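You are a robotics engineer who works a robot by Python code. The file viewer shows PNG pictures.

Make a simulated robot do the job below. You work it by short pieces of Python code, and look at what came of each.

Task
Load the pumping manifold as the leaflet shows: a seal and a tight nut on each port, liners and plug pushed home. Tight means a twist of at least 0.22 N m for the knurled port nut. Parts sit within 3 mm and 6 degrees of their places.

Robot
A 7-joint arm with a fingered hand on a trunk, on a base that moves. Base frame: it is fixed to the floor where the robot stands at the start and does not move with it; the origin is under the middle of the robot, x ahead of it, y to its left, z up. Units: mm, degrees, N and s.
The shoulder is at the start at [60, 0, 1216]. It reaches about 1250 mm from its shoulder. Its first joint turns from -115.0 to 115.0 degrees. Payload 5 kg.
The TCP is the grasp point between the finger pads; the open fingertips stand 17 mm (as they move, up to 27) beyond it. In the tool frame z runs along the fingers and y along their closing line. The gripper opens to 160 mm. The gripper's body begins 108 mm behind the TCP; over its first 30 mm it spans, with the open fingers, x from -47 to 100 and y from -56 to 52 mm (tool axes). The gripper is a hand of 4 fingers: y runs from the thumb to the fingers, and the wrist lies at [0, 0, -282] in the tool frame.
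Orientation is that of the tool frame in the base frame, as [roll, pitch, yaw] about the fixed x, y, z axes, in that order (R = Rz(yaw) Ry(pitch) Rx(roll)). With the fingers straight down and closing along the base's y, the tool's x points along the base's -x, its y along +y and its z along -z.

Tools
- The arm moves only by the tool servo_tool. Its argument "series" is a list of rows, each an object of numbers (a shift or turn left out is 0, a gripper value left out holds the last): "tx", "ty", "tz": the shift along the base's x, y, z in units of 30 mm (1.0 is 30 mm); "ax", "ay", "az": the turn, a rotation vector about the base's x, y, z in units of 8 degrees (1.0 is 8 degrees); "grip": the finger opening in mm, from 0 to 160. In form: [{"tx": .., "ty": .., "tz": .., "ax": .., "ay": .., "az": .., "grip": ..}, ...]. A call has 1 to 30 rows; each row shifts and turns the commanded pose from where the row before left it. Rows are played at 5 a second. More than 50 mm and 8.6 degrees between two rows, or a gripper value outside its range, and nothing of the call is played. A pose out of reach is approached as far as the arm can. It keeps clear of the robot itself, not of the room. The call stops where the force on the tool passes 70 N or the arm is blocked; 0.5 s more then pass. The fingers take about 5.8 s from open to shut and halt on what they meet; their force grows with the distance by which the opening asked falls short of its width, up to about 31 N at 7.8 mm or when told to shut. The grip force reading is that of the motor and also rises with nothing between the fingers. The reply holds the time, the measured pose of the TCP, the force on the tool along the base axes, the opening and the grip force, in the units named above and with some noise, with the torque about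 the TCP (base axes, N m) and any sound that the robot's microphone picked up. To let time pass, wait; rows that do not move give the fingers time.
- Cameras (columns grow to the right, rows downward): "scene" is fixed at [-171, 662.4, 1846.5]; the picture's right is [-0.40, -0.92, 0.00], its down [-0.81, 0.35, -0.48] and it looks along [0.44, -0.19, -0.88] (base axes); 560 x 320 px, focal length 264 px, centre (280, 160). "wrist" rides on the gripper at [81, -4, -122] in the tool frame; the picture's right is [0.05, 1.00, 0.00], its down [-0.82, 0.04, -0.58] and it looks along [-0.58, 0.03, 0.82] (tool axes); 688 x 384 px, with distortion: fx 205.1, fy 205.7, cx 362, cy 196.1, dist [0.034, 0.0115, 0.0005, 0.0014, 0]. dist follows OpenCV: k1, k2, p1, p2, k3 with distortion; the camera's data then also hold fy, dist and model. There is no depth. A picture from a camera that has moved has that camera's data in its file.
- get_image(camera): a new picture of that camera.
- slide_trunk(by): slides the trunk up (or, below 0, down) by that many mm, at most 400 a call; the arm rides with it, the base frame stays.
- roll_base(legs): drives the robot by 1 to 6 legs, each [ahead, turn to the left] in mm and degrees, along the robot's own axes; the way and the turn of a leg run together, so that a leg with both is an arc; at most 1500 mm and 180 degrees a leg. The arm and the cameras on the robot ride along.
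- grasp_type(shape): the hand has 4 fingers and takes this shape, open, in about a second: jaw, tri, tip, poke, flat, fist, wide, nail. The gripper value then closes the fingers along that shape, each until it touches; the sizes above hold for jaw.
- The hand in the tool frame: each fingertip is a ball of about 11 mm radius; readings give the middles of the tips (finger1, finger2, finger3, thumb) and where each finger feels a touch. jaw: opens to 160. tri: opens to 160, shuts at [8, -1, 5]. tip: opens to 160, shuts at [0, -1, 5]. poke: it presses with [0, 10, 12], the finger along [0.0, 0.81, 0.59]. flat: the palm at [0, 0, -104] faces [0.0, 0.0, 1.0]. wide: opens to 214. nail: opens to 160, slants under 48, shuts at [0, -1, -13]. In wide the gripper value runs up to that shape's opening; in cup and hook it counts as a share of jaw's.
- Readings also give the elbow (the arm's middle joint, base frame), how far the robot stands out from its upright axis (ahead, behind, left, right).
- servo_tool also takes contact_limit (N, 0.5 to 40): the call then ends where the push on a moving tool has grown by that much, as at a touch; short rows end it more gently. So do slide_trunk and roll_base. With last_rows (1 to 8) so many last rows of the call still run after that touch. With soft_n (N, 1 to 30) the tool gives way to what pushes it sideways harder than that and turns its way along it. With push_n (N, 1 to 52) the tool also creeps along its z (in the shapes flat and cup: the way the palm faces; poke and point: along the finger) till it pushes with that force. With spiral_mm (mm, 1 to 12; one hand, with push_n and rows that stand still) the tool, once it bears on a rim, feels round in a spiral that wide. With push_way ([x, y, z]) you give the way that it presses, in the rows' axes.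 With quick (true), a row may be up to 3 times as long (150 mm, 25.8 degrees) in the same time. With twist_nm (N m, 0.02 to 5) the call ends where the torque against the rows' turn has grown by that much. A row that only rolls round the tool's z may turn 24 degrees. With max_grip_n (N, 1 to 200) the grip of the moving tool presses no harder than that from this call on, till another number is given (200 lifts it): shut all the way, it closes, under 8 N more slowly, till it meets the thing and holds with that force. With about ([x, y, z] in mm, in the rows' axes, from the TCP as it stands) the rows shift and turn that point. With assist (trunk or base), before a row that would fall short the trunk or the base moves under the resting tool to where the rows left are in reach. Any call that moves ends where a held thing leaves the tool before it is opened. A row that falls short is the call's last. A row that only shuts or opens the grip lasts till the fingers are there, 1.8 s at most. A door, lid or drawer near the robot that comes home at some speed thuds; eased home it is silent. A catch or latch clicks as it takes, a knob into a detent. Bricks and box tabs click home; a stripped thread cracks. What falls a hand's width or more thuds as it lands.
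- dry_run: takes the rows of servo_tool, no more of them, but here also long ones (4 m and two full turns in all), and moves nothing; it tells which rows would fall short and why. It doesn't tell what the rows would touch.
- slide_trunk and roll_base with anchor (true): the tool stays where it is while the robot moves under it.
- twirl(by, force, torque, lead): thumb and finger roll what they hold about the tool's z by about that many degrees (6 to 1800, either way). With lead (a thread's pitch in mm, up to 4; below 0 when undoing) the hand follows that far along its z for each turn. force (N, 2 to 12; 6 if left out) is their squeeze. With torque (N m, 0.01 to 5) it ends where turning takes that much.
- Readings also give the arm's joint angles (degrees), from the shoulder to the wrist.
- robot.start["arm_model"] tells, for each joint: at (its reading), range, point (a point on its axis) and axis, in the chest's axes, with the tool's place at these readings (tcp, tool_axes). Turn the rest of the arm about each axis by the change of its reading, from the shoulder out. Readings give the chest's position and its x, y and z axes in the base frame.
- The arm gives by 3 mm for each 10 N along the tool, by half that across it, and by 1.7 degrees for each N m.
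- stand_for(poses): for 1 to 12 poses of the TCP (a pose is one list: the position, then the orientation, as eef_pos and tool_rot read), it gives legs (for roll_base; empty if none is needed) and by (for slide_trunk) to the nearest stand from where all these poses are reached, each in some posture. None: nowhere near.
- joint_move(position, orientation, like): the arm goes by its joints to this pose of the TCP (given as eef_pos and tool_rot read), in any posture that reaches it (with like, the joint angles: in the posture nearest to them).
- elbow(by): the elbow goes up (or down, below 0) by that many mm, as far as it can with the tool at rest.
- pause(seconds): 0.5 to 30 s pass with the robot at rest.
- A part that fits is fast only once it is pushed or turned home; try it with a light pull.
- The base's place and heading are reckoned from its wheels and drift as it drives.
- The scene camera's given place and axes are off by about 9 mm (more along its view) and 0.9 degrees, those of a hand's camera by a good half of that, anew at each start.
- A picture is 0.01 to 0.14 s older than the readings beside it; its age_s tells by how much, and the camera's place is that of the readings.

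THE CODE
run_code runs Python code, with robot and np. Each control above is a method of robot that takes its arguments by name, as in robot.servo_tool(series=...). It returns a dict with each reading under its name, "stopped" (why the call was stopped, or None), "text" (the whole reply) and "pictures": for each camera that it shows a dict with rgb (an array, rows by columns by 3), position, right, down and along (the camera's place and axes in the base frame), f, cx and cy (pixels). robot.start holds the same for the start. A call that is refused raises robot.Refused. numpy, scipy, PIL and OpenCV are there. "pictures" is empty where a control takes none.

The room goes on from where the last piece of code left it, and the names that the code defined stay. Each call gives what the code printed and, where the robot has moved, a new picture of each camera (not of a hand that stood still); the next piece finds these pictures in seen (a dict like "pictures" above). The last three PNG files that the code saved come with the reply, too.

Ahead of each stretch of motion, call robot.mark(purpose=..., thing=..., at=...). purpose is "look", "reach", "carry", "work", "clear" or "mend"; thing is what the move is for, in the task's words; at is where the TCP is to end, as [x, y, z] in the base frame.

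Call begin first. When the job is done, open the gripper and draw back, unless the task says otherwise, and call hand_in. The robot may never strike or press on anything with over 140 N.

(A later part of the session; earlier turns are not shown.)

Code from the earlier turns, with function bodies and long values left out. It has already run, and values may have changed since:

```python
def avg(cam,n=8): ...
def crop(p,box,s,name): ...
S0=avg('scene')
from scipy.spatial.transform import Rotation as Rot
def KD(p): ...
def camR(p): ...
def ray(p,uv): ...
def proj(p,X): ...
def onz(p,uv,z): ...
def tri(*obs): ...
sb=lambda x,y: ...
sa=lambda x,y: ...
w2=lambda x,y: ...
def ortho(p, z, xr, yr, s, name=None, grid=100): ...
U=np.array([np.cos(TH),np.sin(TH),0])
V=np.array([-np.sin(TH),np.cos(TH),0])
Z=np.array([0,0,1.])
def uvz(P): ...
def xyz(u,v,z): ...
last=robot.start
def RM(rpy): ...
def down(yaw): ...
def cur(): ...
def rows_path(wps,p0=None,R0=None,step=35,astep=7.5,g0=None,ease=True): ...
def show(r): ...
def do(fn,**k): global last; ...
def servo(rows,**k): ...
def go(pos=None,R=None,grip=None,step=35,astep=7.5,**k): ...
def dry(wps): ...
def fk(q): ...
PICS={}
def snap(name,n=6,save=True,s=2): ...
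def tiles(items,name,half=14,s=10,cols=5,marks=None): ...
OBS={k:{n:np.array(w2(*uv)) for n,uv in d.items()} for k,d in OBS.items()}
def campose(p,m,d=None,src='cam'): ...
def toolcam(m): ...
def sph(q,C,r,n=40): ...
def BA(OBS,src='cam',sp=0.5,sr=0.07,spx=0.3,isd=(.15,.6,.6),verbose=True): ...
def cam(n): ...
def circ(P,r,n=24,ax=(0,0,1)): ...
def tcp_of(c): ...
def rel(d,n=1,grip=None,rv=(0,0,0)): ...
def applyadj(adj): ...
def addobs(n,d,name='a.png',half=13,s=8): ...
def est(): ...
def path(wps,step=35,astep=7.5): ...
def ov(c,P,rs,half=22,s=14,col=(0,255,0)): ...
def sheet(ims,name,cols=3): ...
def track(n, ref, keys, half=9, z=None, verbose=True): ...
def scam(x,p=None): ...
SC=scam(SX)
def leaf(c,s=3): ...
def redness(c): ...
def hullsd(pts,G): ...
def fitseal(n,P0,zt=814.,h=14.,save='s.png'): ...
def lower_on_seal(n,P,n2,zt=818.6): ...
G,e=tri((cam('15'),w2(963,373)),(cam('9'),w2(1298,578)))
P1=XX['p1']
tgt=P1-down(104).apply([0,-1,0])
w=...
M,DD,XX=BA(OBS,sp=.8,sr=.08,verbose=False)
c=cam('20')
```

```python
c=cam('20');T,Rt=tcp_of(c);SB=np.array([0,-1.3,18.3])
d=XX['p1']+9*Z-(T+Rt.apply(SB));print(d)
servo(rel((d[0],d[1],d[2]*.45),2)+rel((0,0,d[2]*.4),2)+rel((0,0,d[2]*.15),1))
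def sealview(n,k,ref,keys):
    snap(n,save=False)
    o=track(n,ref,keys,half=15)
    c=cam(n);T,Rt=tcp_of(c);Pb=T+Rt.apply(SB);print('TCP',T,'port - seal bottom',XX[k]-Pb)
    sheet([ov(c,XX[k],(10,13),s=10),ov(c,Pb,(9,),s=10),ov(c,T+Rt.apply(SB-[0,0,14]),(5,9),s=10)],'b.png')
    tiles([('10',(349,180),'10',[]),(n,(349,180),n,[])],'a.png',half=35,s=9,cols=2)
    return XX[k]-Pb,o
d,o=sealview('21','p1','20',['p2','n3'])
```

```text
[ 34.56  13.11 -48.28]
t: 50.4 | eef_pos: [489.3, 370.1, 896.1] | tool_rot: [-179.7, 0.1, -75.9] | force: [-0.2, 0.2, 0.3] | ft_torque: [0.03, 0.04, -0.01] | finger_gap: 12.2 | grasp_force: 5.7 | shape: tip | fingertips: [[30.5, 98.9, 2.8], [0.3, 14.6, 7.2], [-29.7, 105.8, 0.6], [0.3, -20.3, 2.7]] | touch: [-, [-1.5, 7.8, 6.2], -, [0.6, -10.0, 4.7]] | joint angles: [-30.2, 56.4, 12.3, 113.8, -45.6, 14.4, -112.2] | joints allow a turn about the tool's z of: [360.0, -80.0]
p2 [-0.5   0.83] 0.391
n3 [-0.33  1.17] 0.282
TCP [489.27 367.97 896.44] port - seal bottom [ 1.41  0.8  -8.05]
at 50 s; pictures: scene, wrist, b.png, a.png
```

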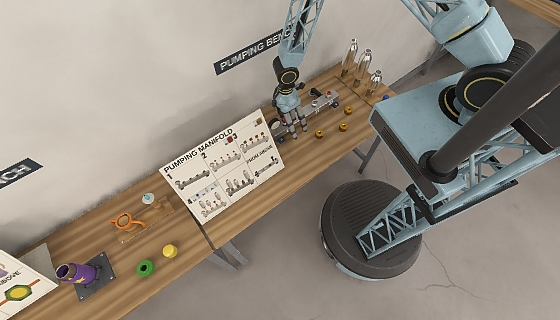

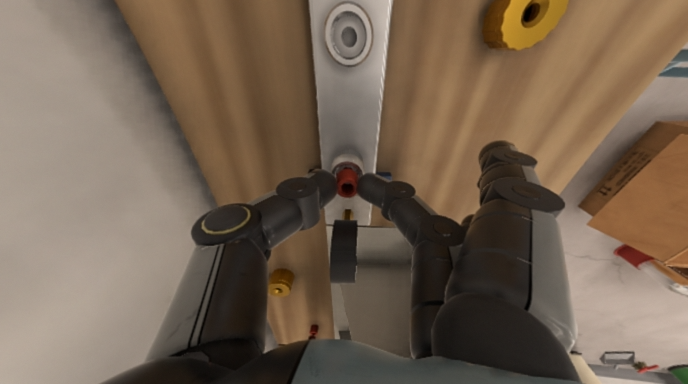

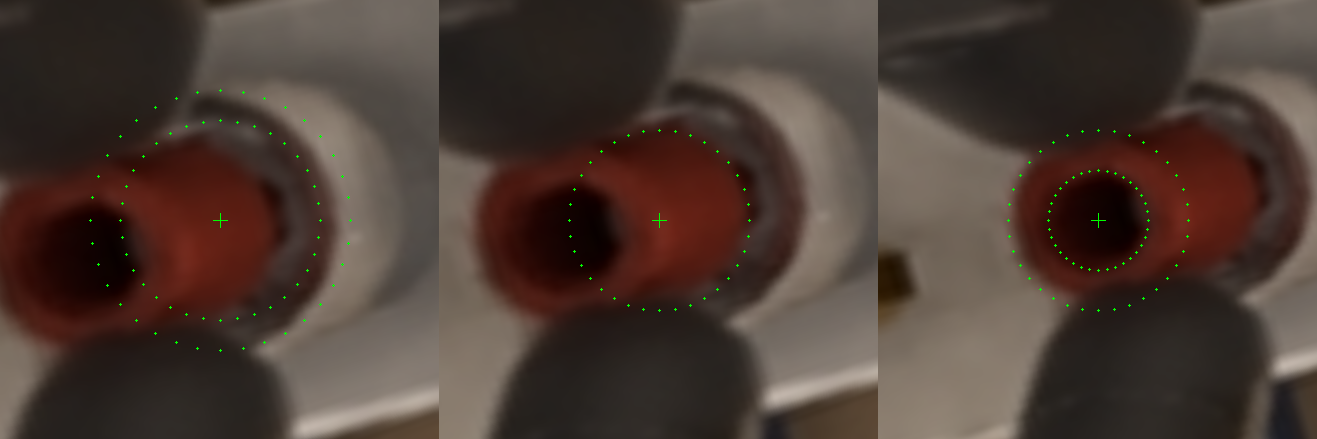

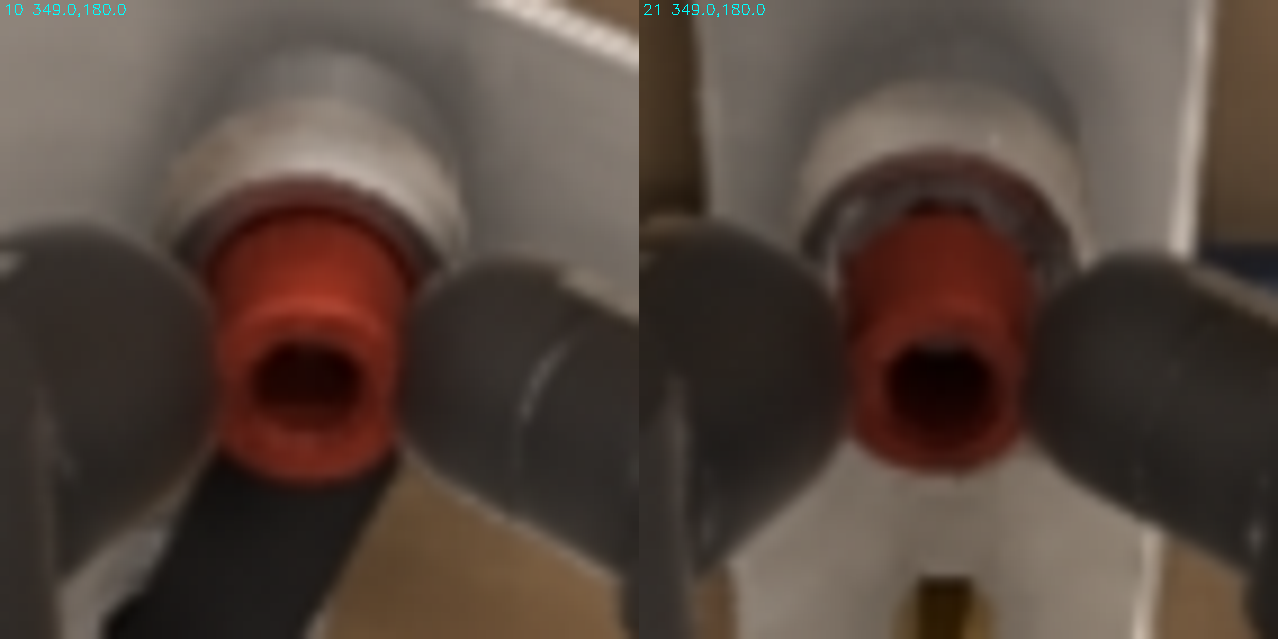

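```python
servo(rel((0.5,1.5,-2),1)+rel((0,0,-3),2)+rel((0,0,-4),6),contact_limit=3)
d,o=sealview('22','p1','21',['p2'])
tiles([('13',(349,180),'13',[]),('22',(349,180),'22',[])],'a.png',half=35,s=9,cols=2)
```

```text
t: 52.5 | eef_pos: [489.0, 370.7, 888.7] | tool_rot: [-179.7, 0.0, -75.9] | force: [0.3, -0.4, 0.4] | ft_torque: [-0.01, -0.01, 0.05] | finger_gap: 12.2 | grasp_force: 5.9 | shape: tip | fingertips: [[30.5, 98.9, 2.8], [0.3, 14.6, 7.2], [-29.7, 105.8, 0.6], [0.3, -20.3, 2.7]] | touch: [-, [-0.6, 6.8, 6.8], -, [1.6, -10.0, 4.3]] | joint angles: [-30.7, 57.2, 11.8, 113.3, -45.9, 14.0, -111.8] | joints allow a turn about the tool's z of: [360.0, -80.0] | stopped in row 8: the force on the tool changed by as much as was asked; the commanded pose now lies on the row's line, as far along as the tool got
STOPPED: stopped in row 8: the force on the tool changed by as much as was asked; the commanded pose now lies on the row's line, as far along as the tool got
p2 [-1.  1.] 0.798
TCP [488.4  369.67 889.86] port - seal bottom [ 2.26 -0.93 -1.47]
at 52 s; pictures: scene, wrist, b.png, a.png
```

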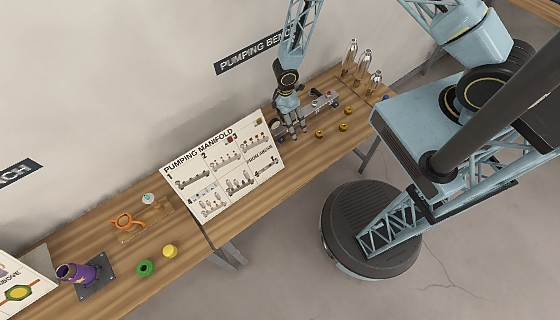

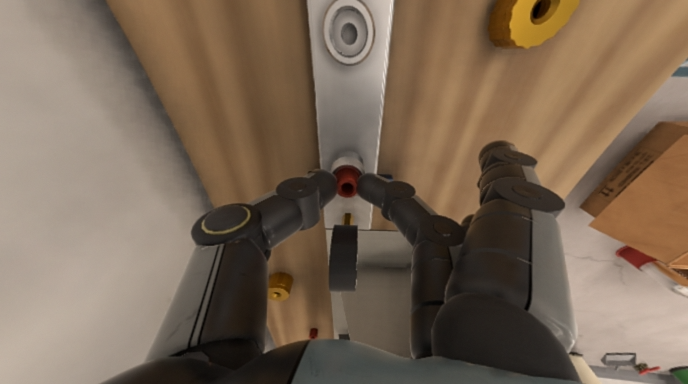

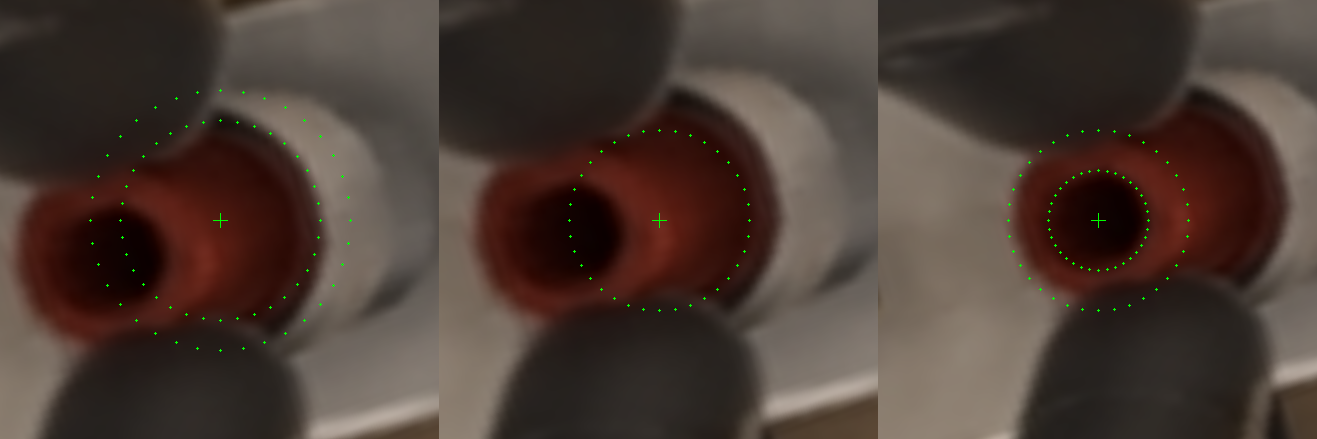

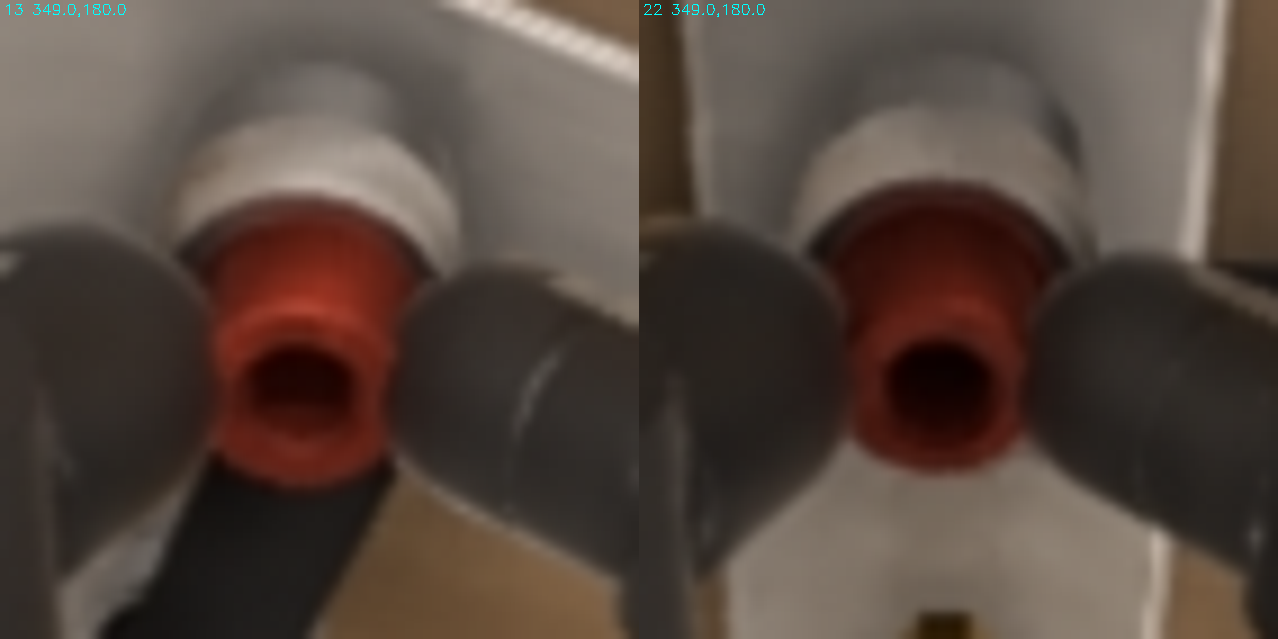

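```python
robot.mark(purpose='clear',thing='seal in port 1',at=[490,370,889])
servo(rel((0,0,0),1,grip=32))
snap('23',s=2)
tiles([('14',(349,180),'14',[]),('23',(349,180),'23',[])],'a.png',half=35,s=9,cols=2)
```

```text
t: 54.2 | eef_pos: [489.2, 371.2, 889.0] | tool_rot: [-179.7, 0.1, -75.9] | force: [0.2, -1.0, 0.1] | mean force: [-0.02, -0.18, 0.01] | ft_torque: [0.0, -0.02, 0.02] | finger_gap: 31.2 | grasp_force: 0.2 | shape: tip | fingertips: [[30.5, 123.1, -13.1], [-0.5, 26.6, 7.6], [-29.6, 118.0, -9.3], [0.4, -28.3, 3.7]] | joint angles: [-30.7, 57.1, 11.9, 113.2, -45.8, 14.0, -111.8] | joints allow a turn about the tool's z of: [360.0, -80.0]
at 54 s; pictures: scene, wrist, w_23.png, a.png
```

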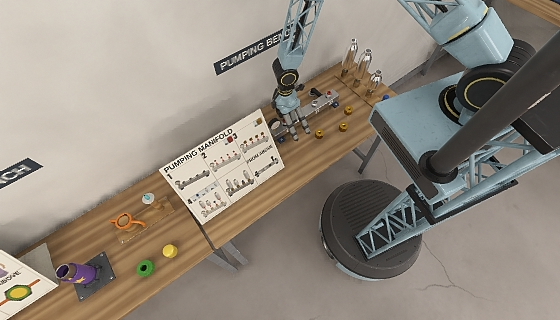

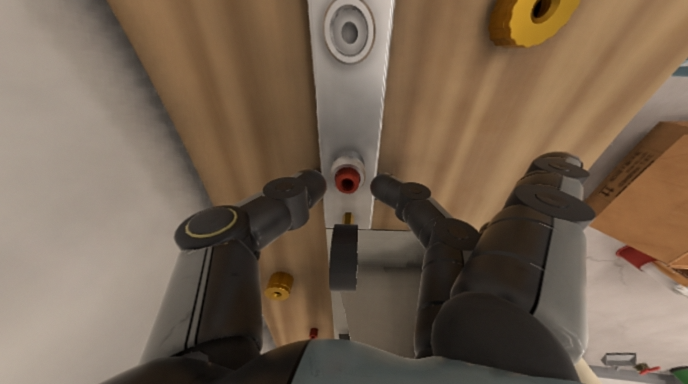

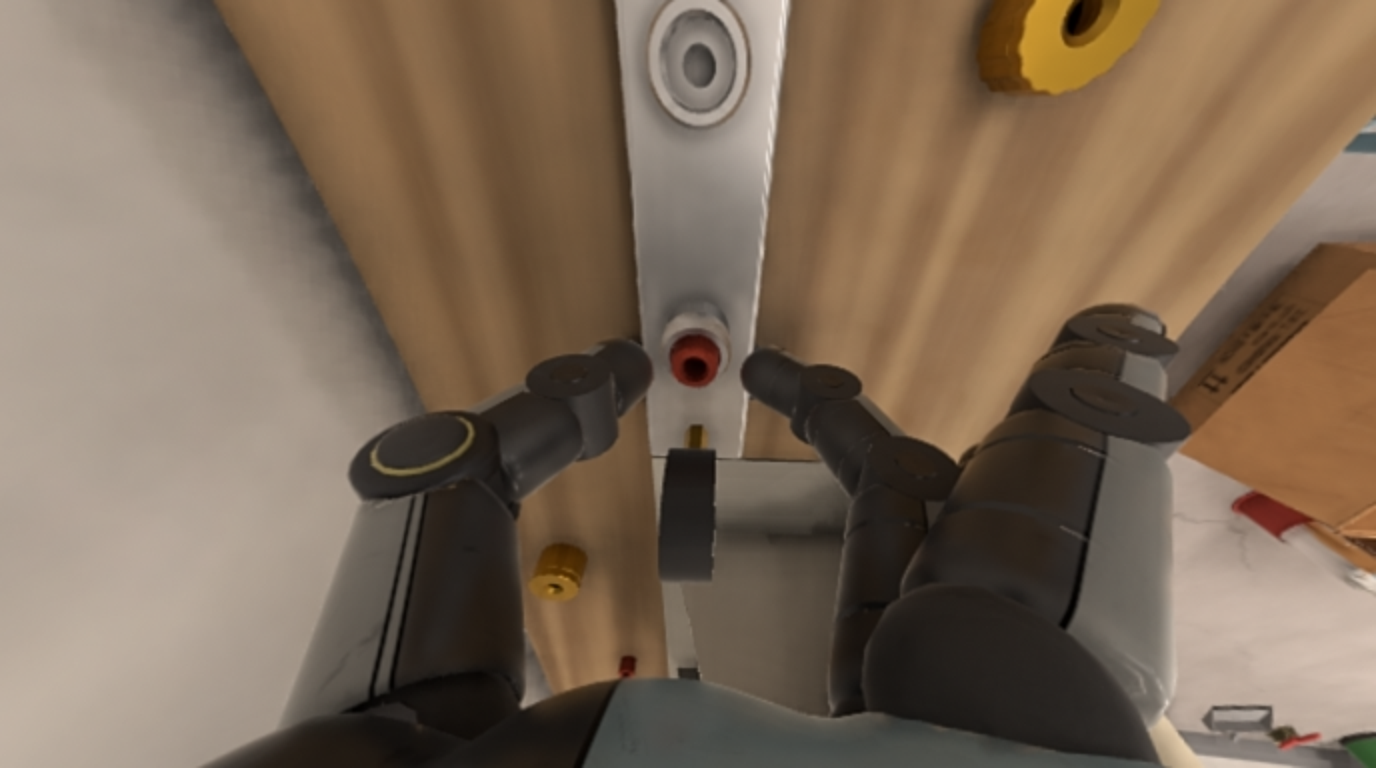

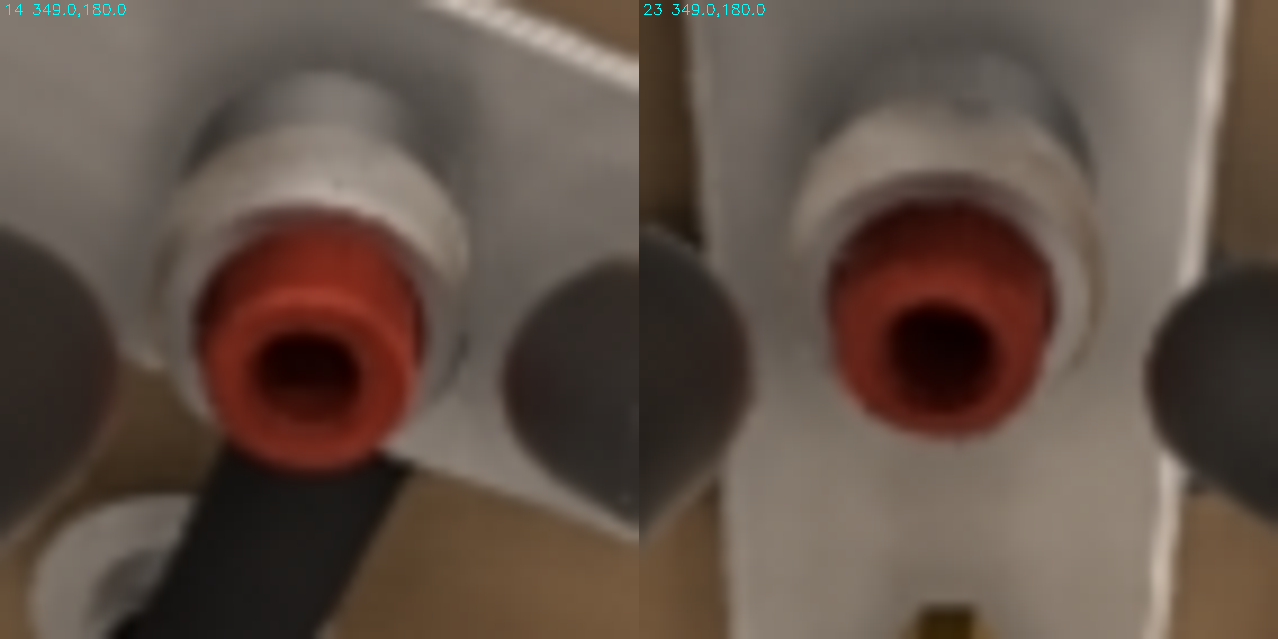

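```python
crop(PICS['20'],(250,190,430,360),7,'a.png')
crop(PICS['23'],(250,190,430,360),7,'b.png')
S1=avg('scene');crop(S1,(255,50,335,150),11,'c.png')
```

```text
at 54 s; pictures: a.png, b.png, c.png
```

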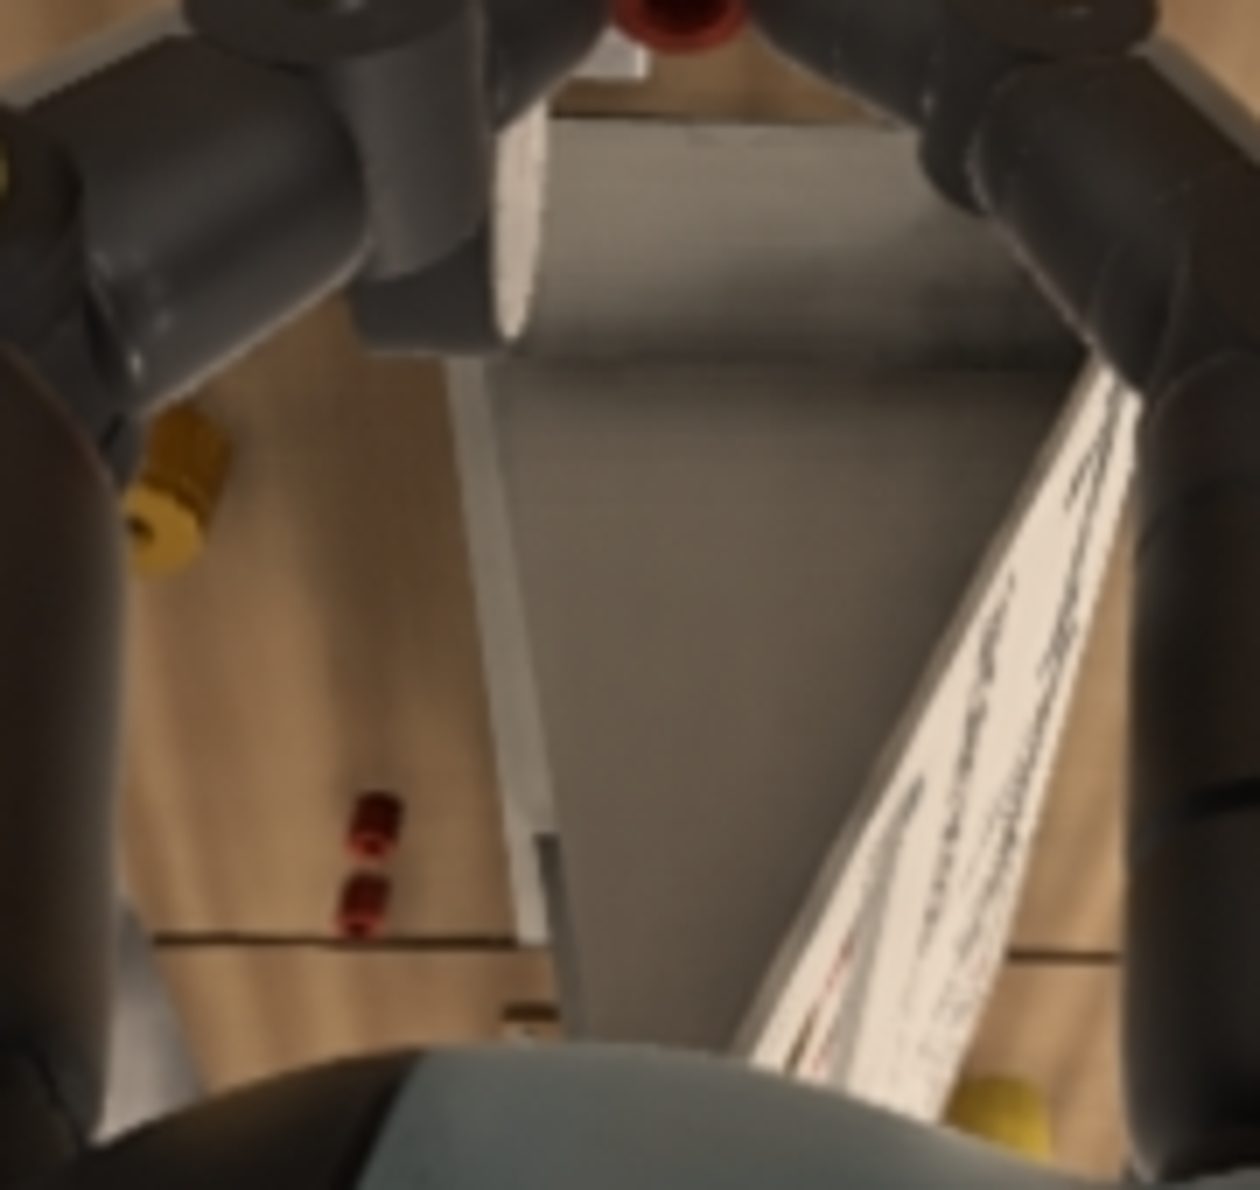

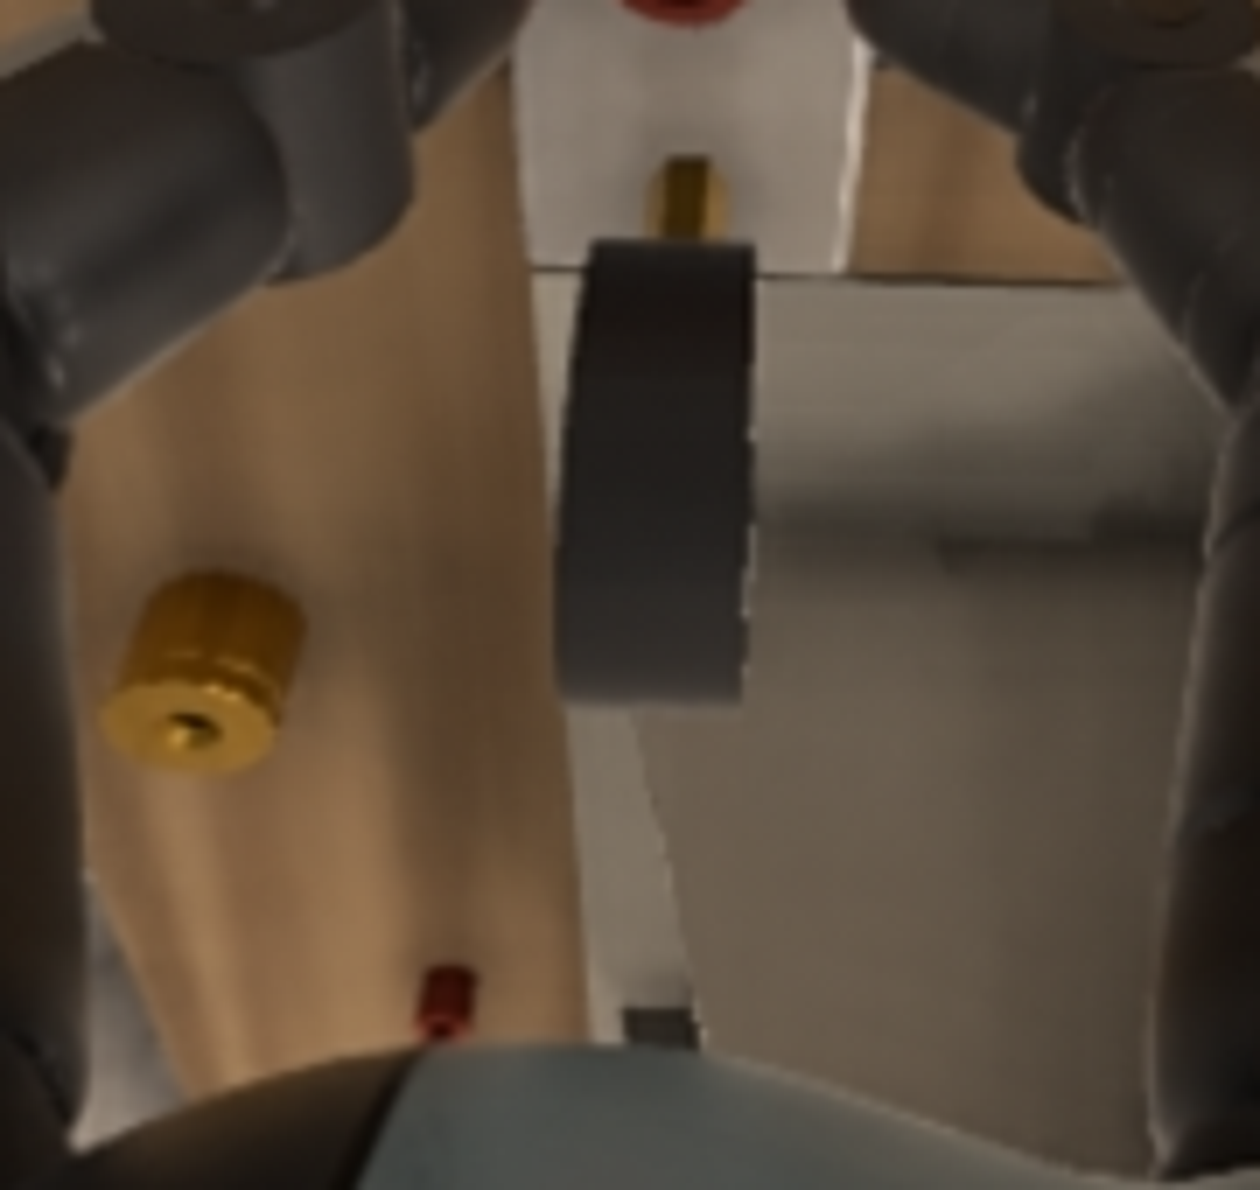

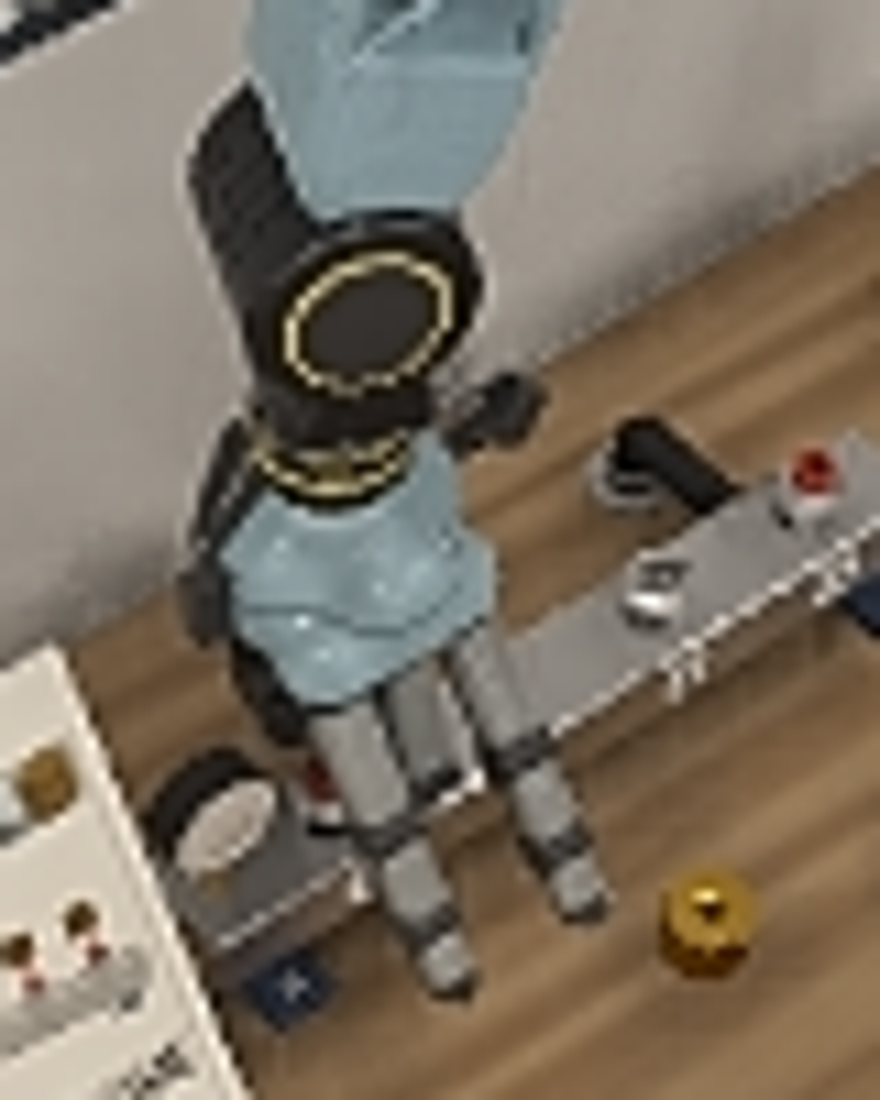

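```python
def onplane(c,uv,nrm,val):
    o,d=ray(c,uv);return o+d*(val-o@nrm)/(d@nrm)
z7=lambda x,y:(250+x/7-.5,190+y/7-.5)
c=cam('20');c2=cam('23')
a=onz(c,z7(485,362),803);b=onz(c,z7(533,834),803);print('prop feet',uvz(a),uvz(b),uvz(onz(c2,z7(622,1010),803)),uvz(onz(c2,z7(950,540),803)))
print('prop1 edge',uvz(onplane(c,z7(582,1040),V,a@V)),uvz(onplane(c2,z7(700,1040),V,a@V)),uvz(onplane(c2,z7(632,710),V,a@V)),'prop2',uvz(onplane(c,z7(563,1040),V,b@V)))
print('plate',uvz(onz(c,z7(520,945),803)),uvz(onz(c2,z7(530,274),803)))
OBS['n4']['23']=np.array(z7(190,732));OBS['n4']['20']=np.array(z7(137,533))
for k in ['n4']:
    X,e=tri(*[(cam(n),uv) for n,uv in OBS[k].items()]);print(k,X,uvz(X),e)
print('leaflet top R',[ (uvz(x[0]),x[1]) for x in [tri((cam('15'),w2(1363,620)),(cam('16'),w2(100,687)),(SC,sa(880,108)))]])
print('leaflet bottom L',[ (uvz(x[0]),x[1]) for x in [tri((cam('17'),w2(697,420)),(cam('16'),w2(993,196)),(SC,sa(420,1040)))]])
X,e=tri((SC,(205+553/9-.5,352/9-.5)),(cam('0'),(340+945/4-.5,150+305/4-.5)));print('wall sign B',uvz(X),e,uvz(XX['signB']))
print('table back edge',uvz(onz(c2,z7(92,880),800)),uvz(onz(c2,z7(190,1090),800)),uvz(onz(c2,w2(216,0),800)),uvz(onz(c,w2(243,0),800)))
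c11=lambda x,y:(255+x/11-.5,50+y/11-.5)
T,Rt=tcp_of(c2)
for nm,uv,zt in [('cam',(505,410),-125),('cam edge',(547,400),-130),('cam e2',(510,368),-135),('cam e3',(510,447),-115),('palm',(497,600),-100),('palm',(222,560),-120)]:
    print(nm,Rt.inv().apply(onz(SC,c11(*uv),T[2]-zt)-T))
W=T+282*Z;print(proj(SC,W)[0],(proj(SC,W)[0]-[255,50]+.5)*11,'mm per zoomed px',((W-SC['position'])@SC['along'])/264.2/11)
```

```text
prop feet [596.24 434.42 803.  ] [598.93 676.73 803.  ] [597.09 682.23 803.  ] [512.85 436.34 803.  ]
prop1 edge [551.99 434.42 958.25] [566.35 434.42 905.13] [583.42 434.42 846.82] prop2 [579.85 676.73 865.94]
plate [609.12 759.5  803.  ] [605.67 354.01 803.  ]
n4 [542.31 644.24 823.66] [690.57 481.93 823.66] [array([0.2, 0.1]), array([ 0.5, -0.5]), array([ 0.2, -1. ]), array([-0.4,  0.6])]
leaflet top R [(array([ 566.2 ,  354.01, 1061.25]), [array([ 0.6, -0.7]), array([ 1.4, -0. ]), array([ 0.1, -0.2])])]
leaflet bottom L [(array([415.24, 775.42, 803.83]), [array([-1.3,  0.7]), array([-0.3, -0.3]), array([-0.2,  0.3])])]
wall sign B [ 765.33  167.28 1153.06] [array([0.2, 0.4]), array([0.9, 2.4])] [ 759.88   -8.3  1108.83]
table back edge [750.99 605.14 800.  ] [750.05 750.49 800.  ] [743.35 133.48 800.  ] [744.58 122.45 800.  ]
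cam [  97.07  -16.87 -125.02]
cam edge [ 109.7    -7.48 -130.08]
cam e2 [ 105.63  -25.27 -134.99]
cam e3 [  93.07   -8.   -115.06]
palm [  50.09   38.1  -100.24]
palm [ -30.58  -27.4  -119.83]
[284.68  70.48] [331.95 230.76] mm per zoomed px 0.32437016830501936
at 54 s; pictures: none, as the robot has not moved
```

```python
crop(S0,(300,0,560,320),4,'a.png');crop(S1,(300,0,560,320),4,'b.png')
ps=[list(P)+list(down(y).as_euler('xyz',degrees=True)) for P,y in [((455,866,818),5),((459,808,818),30),((542,644,830),15),((386,111,830),15),((397,234,830),15),((680,-55,1130),15),((400,-140,900),15),((492,369,1130),104)]]
print(robot.stand_for(poses=ps)['text'])
```

```text
legs: [[0.0, 71.6], [237.2, 0.0], [0.0, -71.6]]
by: 0.0
at 54 s; pictures: scene, wrist, a.png, b.png
```

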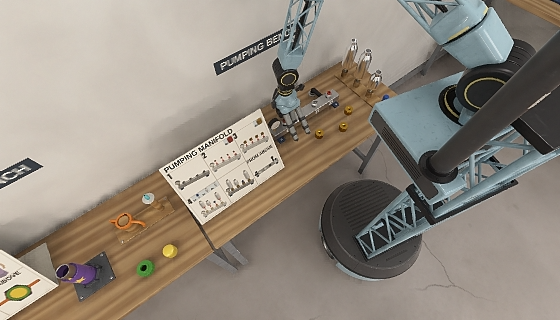

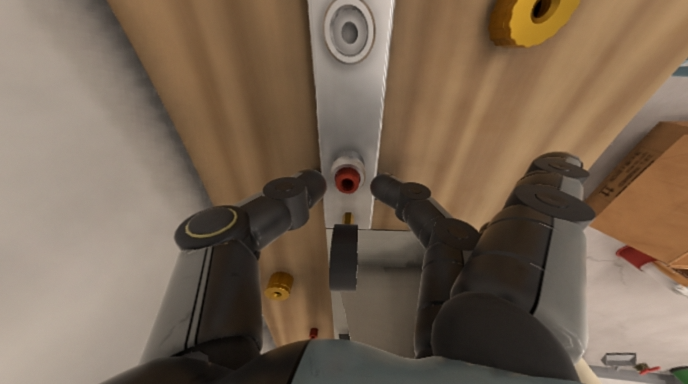

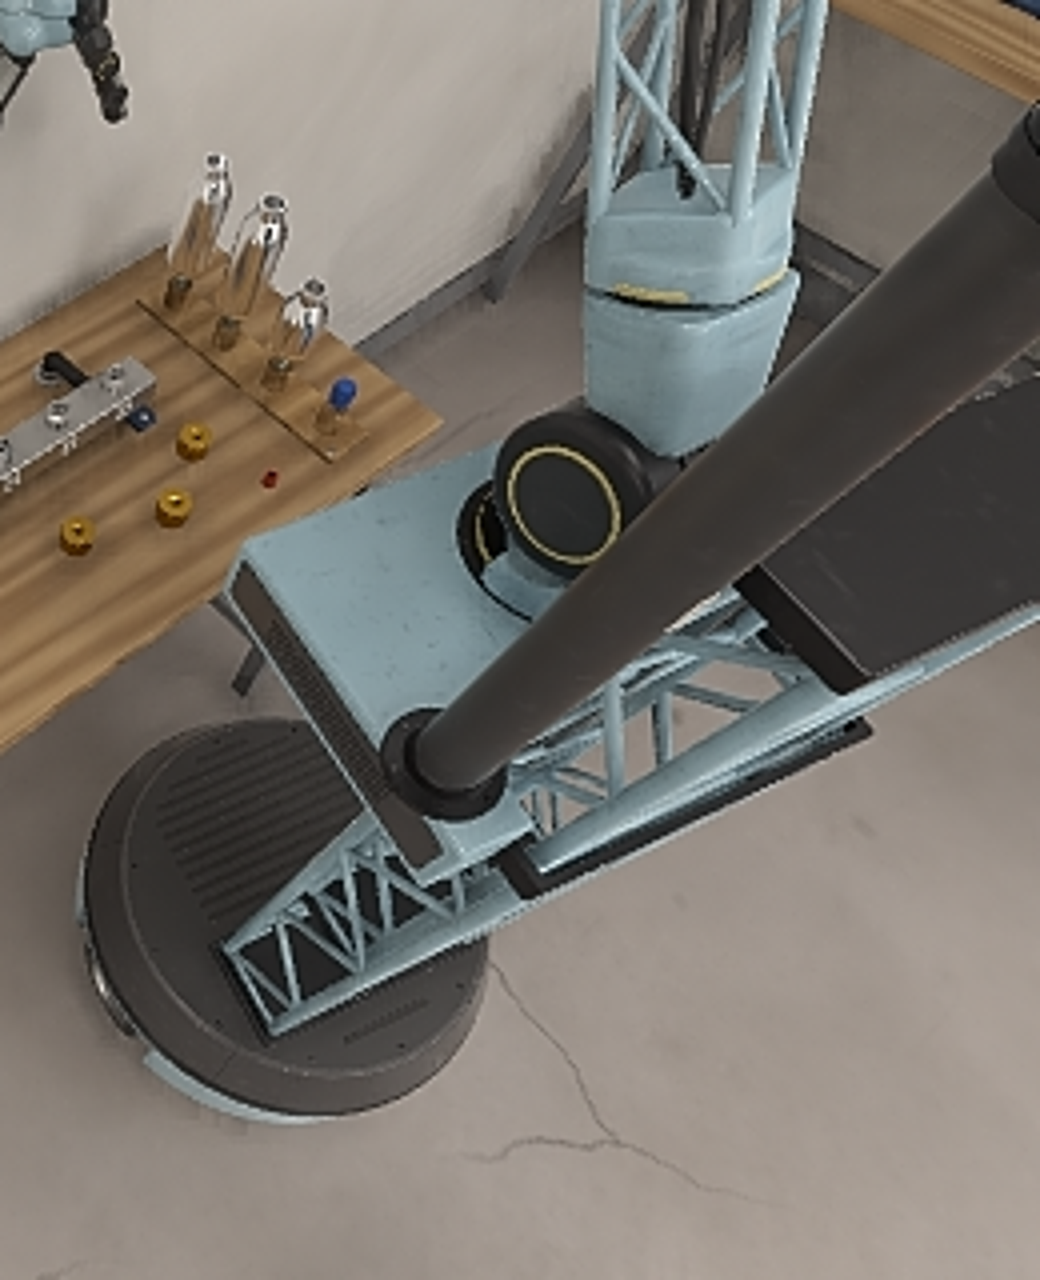

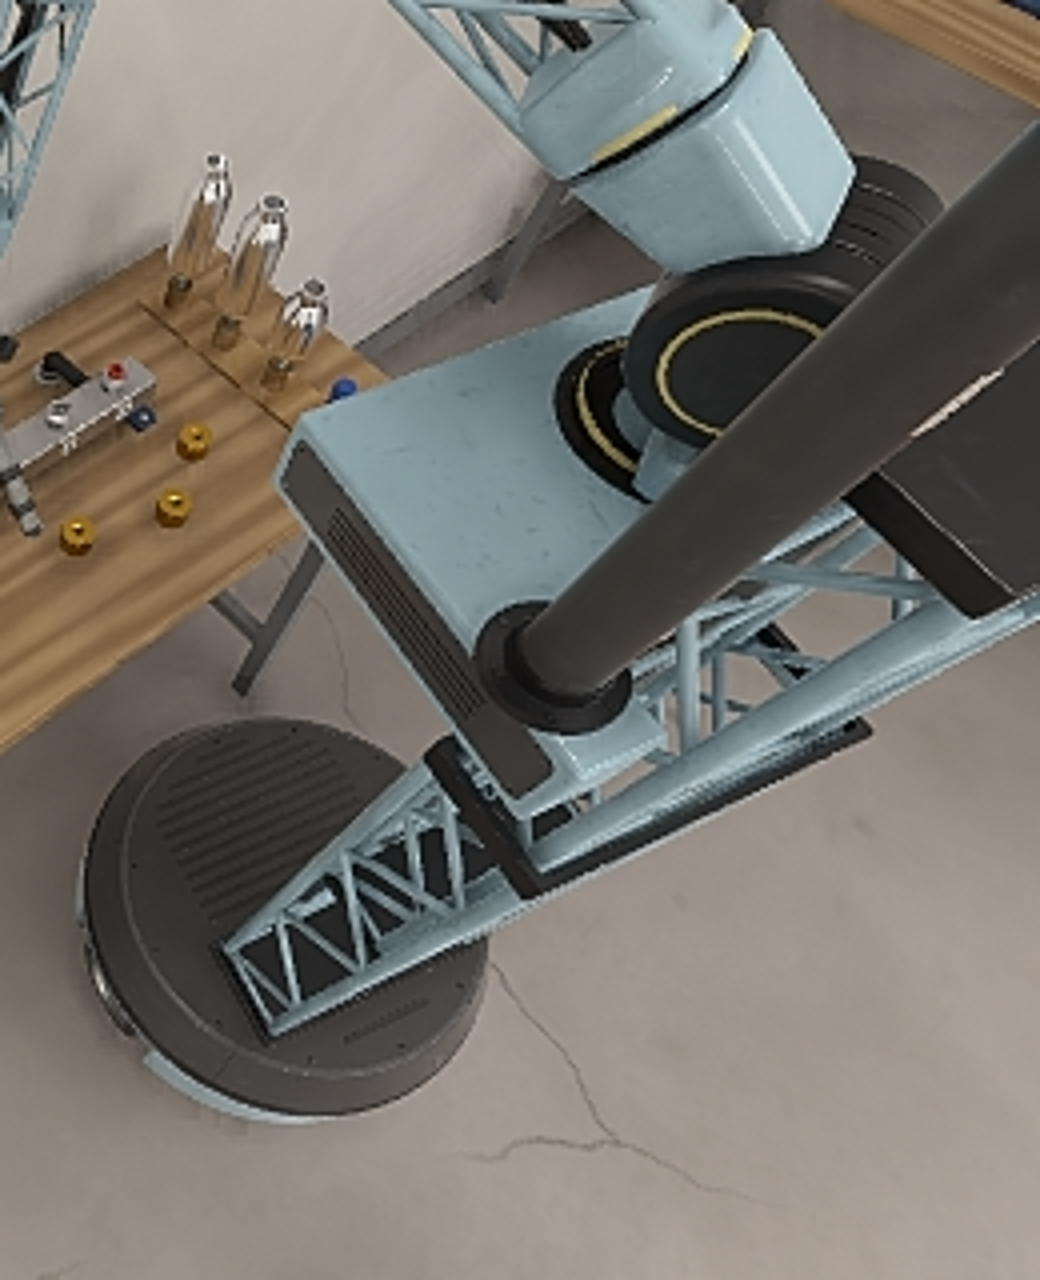

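```python
def seg(a,b,r,n=None):
    a=np.array(a,float);b=np.array(b,float);n=n or max(2,int(np.linalg.norm(b-a)/8)+1)
    return [(a+(b-a)*t,r) for t in np.linspace(0,1,n)]
def handmodel(gap=32,shape='tip'):
    h=gap/2;S={}
    S['cam']=[(np.array([86,0,-127.]),24)]+seg((30,0,-140),(80,0,-130),12)
    S['palm']=sum([seg((x,y,-125),(x*.5,y*.5,-175),22) for x in(-28,28) for y in(-35,32)],[])
    S['wrist']=seg((0,0,-175),(0,0,-235),36)+[(np.array([0,0,-282.]),62)]
    ky=52+h*.42
    S['thumb']=seg((0,-40,-110),(0,-ky,-48),19)+seg((0,-ky,-48),(0,-h-13-max(0,18-h*.2),-15),16)+seg((0,-h-13-max(0,18-h*.2),-15),(0,-h-13,4),13)
    def fing(x): return seg((x,38,-105),(x,ky-3,-42),15)+seg((x,ky-3,-42),(x,h+11+max(0,16-h*.2),-12),13)+seg((x,h+11+max(0,16-h*.2),-12),(x,h+11,6),11)
    def spare(x): return seg((x,38,-105),(x,92,-55),16)+seg((x,92,-55),(x,124,-14),13)+seg((x,80,-48),(x,97,4),12)
    S['f2']=fing(0)
    S['f1']=spare(30) if shape=='tip' else fing(30)
    S['f3']=spare(-30) if shape in('tip','tri') else fing(-30)
    return S
def capd(P,a,b,r):
    a=np.array(a,float);b=np.array(b,float);t=np.clip((P-a)@(b-a)/((b-a)@(b-a)),0,1);return np.linalg.norm(P-a-t[:,None]*(b-a),axis=1)-r
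def cyld(P,c,r,z0,z1):
    dr=np.linalg.norm(P[:,:2]-np.array(c[:2]),axis=1)-r;dz=np.maximum(P[:,2]-z1,z0-P[:,2])
    return np.where((dr>0)&(dz>0),np.hypot(dr,dz),np.maximum(dr,dz))
def slab(Q,a,b,v0,v1,t):
    d=capd(Q[:,[0,2]],a,b,0);return np.hypot(d,np.maximum(0,np.maximum(v0-Q[:,1],Q[:,1]-v1)))-t
ENV={'wall':lambda P,Q:760+.008*Q[:,1]-Q[:,0],'leaf':lambda P,Q:slab(Q,(418,802),(570,1059),354,775,4),
 'prop1':lambda P,Q:slab(Q,(597,803),(540,1000),434,442,1),'prop2':lambda P,Q:slab(Q,(599,803),(541,1000),680,692,1),
 'gauge':lambda P,Q:capd(Q,(565,288.6,901),(578,288.6,901),28),'peg':lambda P,Q:cyld(Q,(585,870),28,800,930)}
OBJ={'n1':(XX['n1'],20,800,828),'n2':(XX['n2'],20,800,828),'n3':(XX['n3'],20,800,828),'n4':(np.array([542.3,644.2]),20,800,828),
 'L1':(xyz(640,-236,0),33,800,1040),'L2':(xyz(552,-234,0),33,800,1040),'L3':(xyz(464,-232,0),33,800,980),'plug':(xyz(376,-230,0),16,800,900)}
for k in('p1','p2','p3','p4'): OBJ[k]=(XX[k],13,845,879)
def clear(wps,gap=32,shape='tip',held=None,skip=(),lim=25,start=None):
    S=handmodel(gap,shape)
    if held: S['held']=held
    names=sum([[k]*len(v) for k,v in S.items()],[]);C=np.array([c for v in S.values() for c,r in v]);Rr=np.array([r for v in S.values() for c,r in v])
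    p,R=start or est();best={}
    for i,w in enumerate(wps):
        q=p if w[0] is None else np.array(w[0],float);Rq=R if w[1] is None else w[1];rv=(Rq*R.inv()).as_rotvec()
        n=int(max(2,np.linalg.norm(q-p)/5,np.linalg.norm(rv)*30))
        for t in np.linspace(0,1,n):
            P=p+(q-p)*t+(Rot.from_rotvec(rv*t)*R).apply(C);Q=np.c_[P@U,P@V,P[:,2]]
            ds={k:f(P,Q) for k,f in ENV.items()};ds.update({k:cyld(P,*o) for k,o in OBJ.items()})
            for k,d in ds.items():
                if k in skip: continue
                d=d-Rr;j=d.argmin()
                if d[j]<best.get(k,(lim,))[0]: best[k]=(round(float(d[j]),1),names[j],i,round(float(t),2))
        p,R=q,Rq
    print('clearance',best)
PC=xyz(653,662,814);PD=xyz(663,718,814)
w0=[(np.r_[est()[0][:2],915],None,None,13),(xyz(600,205,965),down(90),None)]
wC=[(xyz(680,260,965),down(25),None),(xyz(685,400,885),down(22),None),(xyz(680,610,880),down(28),None),(PC+26*Z,down(30),None),(PC+4*Z,None,None)]
clear(w0+wC)
clear([(xyz(685,400,885),down(15),None),(xyz(685,690,880),down(8),None),(PD+26*Z,down(6),None),(PD+4*Z,None,None)],start=(xyz(680,260,965),down(25)))
robot.mark(purpose='reach',thing='seal behind the leaflet',at=[459,808,818])
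servo(path(w0));snap('24',save=False)
r=do(robot.roll_base,legs=[[0,95],[200,0],[0,-65]],anchor=True);print(r['robot x, y, heading'],r['chest position'],r['elbow'])
snap('25')
```

```text
clearance {'gauge': (19.7, 'thumb', 0, 0.5), 'p1': (2.1, 'thumb', 0, 0.0), 'leaf': (8.8, 'cam', 3, 0.68), 'wall': (16.2, 'wrist', 3, 1.0), 'prop2': (17.1, 'cam', 6, 1.0)}
clearance {'wall': (16.2, 'wrist', 0, 1.0), 'leaf': (6.3, 'cam', 0, 0.65), 'prop2': (19.2, 'cam', 3, 1.0)}
t: 55.5 | eef_pos: [525.3, 353.0, 963.7] | tool_rot: [-179.8, -0.2, -89.7] | force: [-0.4, -0.7, 0.2] | ft_torque: [-0.06, -0.04, -0.01] | finger_gap: 31.2 | grasp_force: 0.0 | shape: tip | fingertips: [[30.5, 121.5, -11.9], [-0.5, 26.6, 7.6], [-29.8, 122.7, -13.8], [0.4, -28.3, 3.7]] | joint angles: [-23.1, 50.3, 17.2, 113.6, -38.4, 21.8, -109.5] | joints allow a turn about the tool's z of: [360.0, -90.0]
t: 82.6 | eef_pos: [512.1, 371.5, 963.9] | tool_rot: [179.9, -0.2, -87.7] | force: [1.2, 0.2, -0.1] | ft_torque: [-0.04, 0.02, -0.01] | finger_gap: 31.2 | grasp_force: 0.1 | shape: tip | fingertips: [[30.5, 121.5, -11.9], [-0.5, 26.6, 7.6], [-29.8, 122.7, -13.8], [0.4, -28.3, 3.7]] | joint angles: [26.1, 46.4, 10.6, 124.0, -38.1, 12.8, -130.4]
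[-27.7, 195.6, 33.1] [-28.7, 195.2, 1374.2] [409.8, 287.2, 1687.3]
at 83 s; pictures: scene, wrist, w_25.png
```

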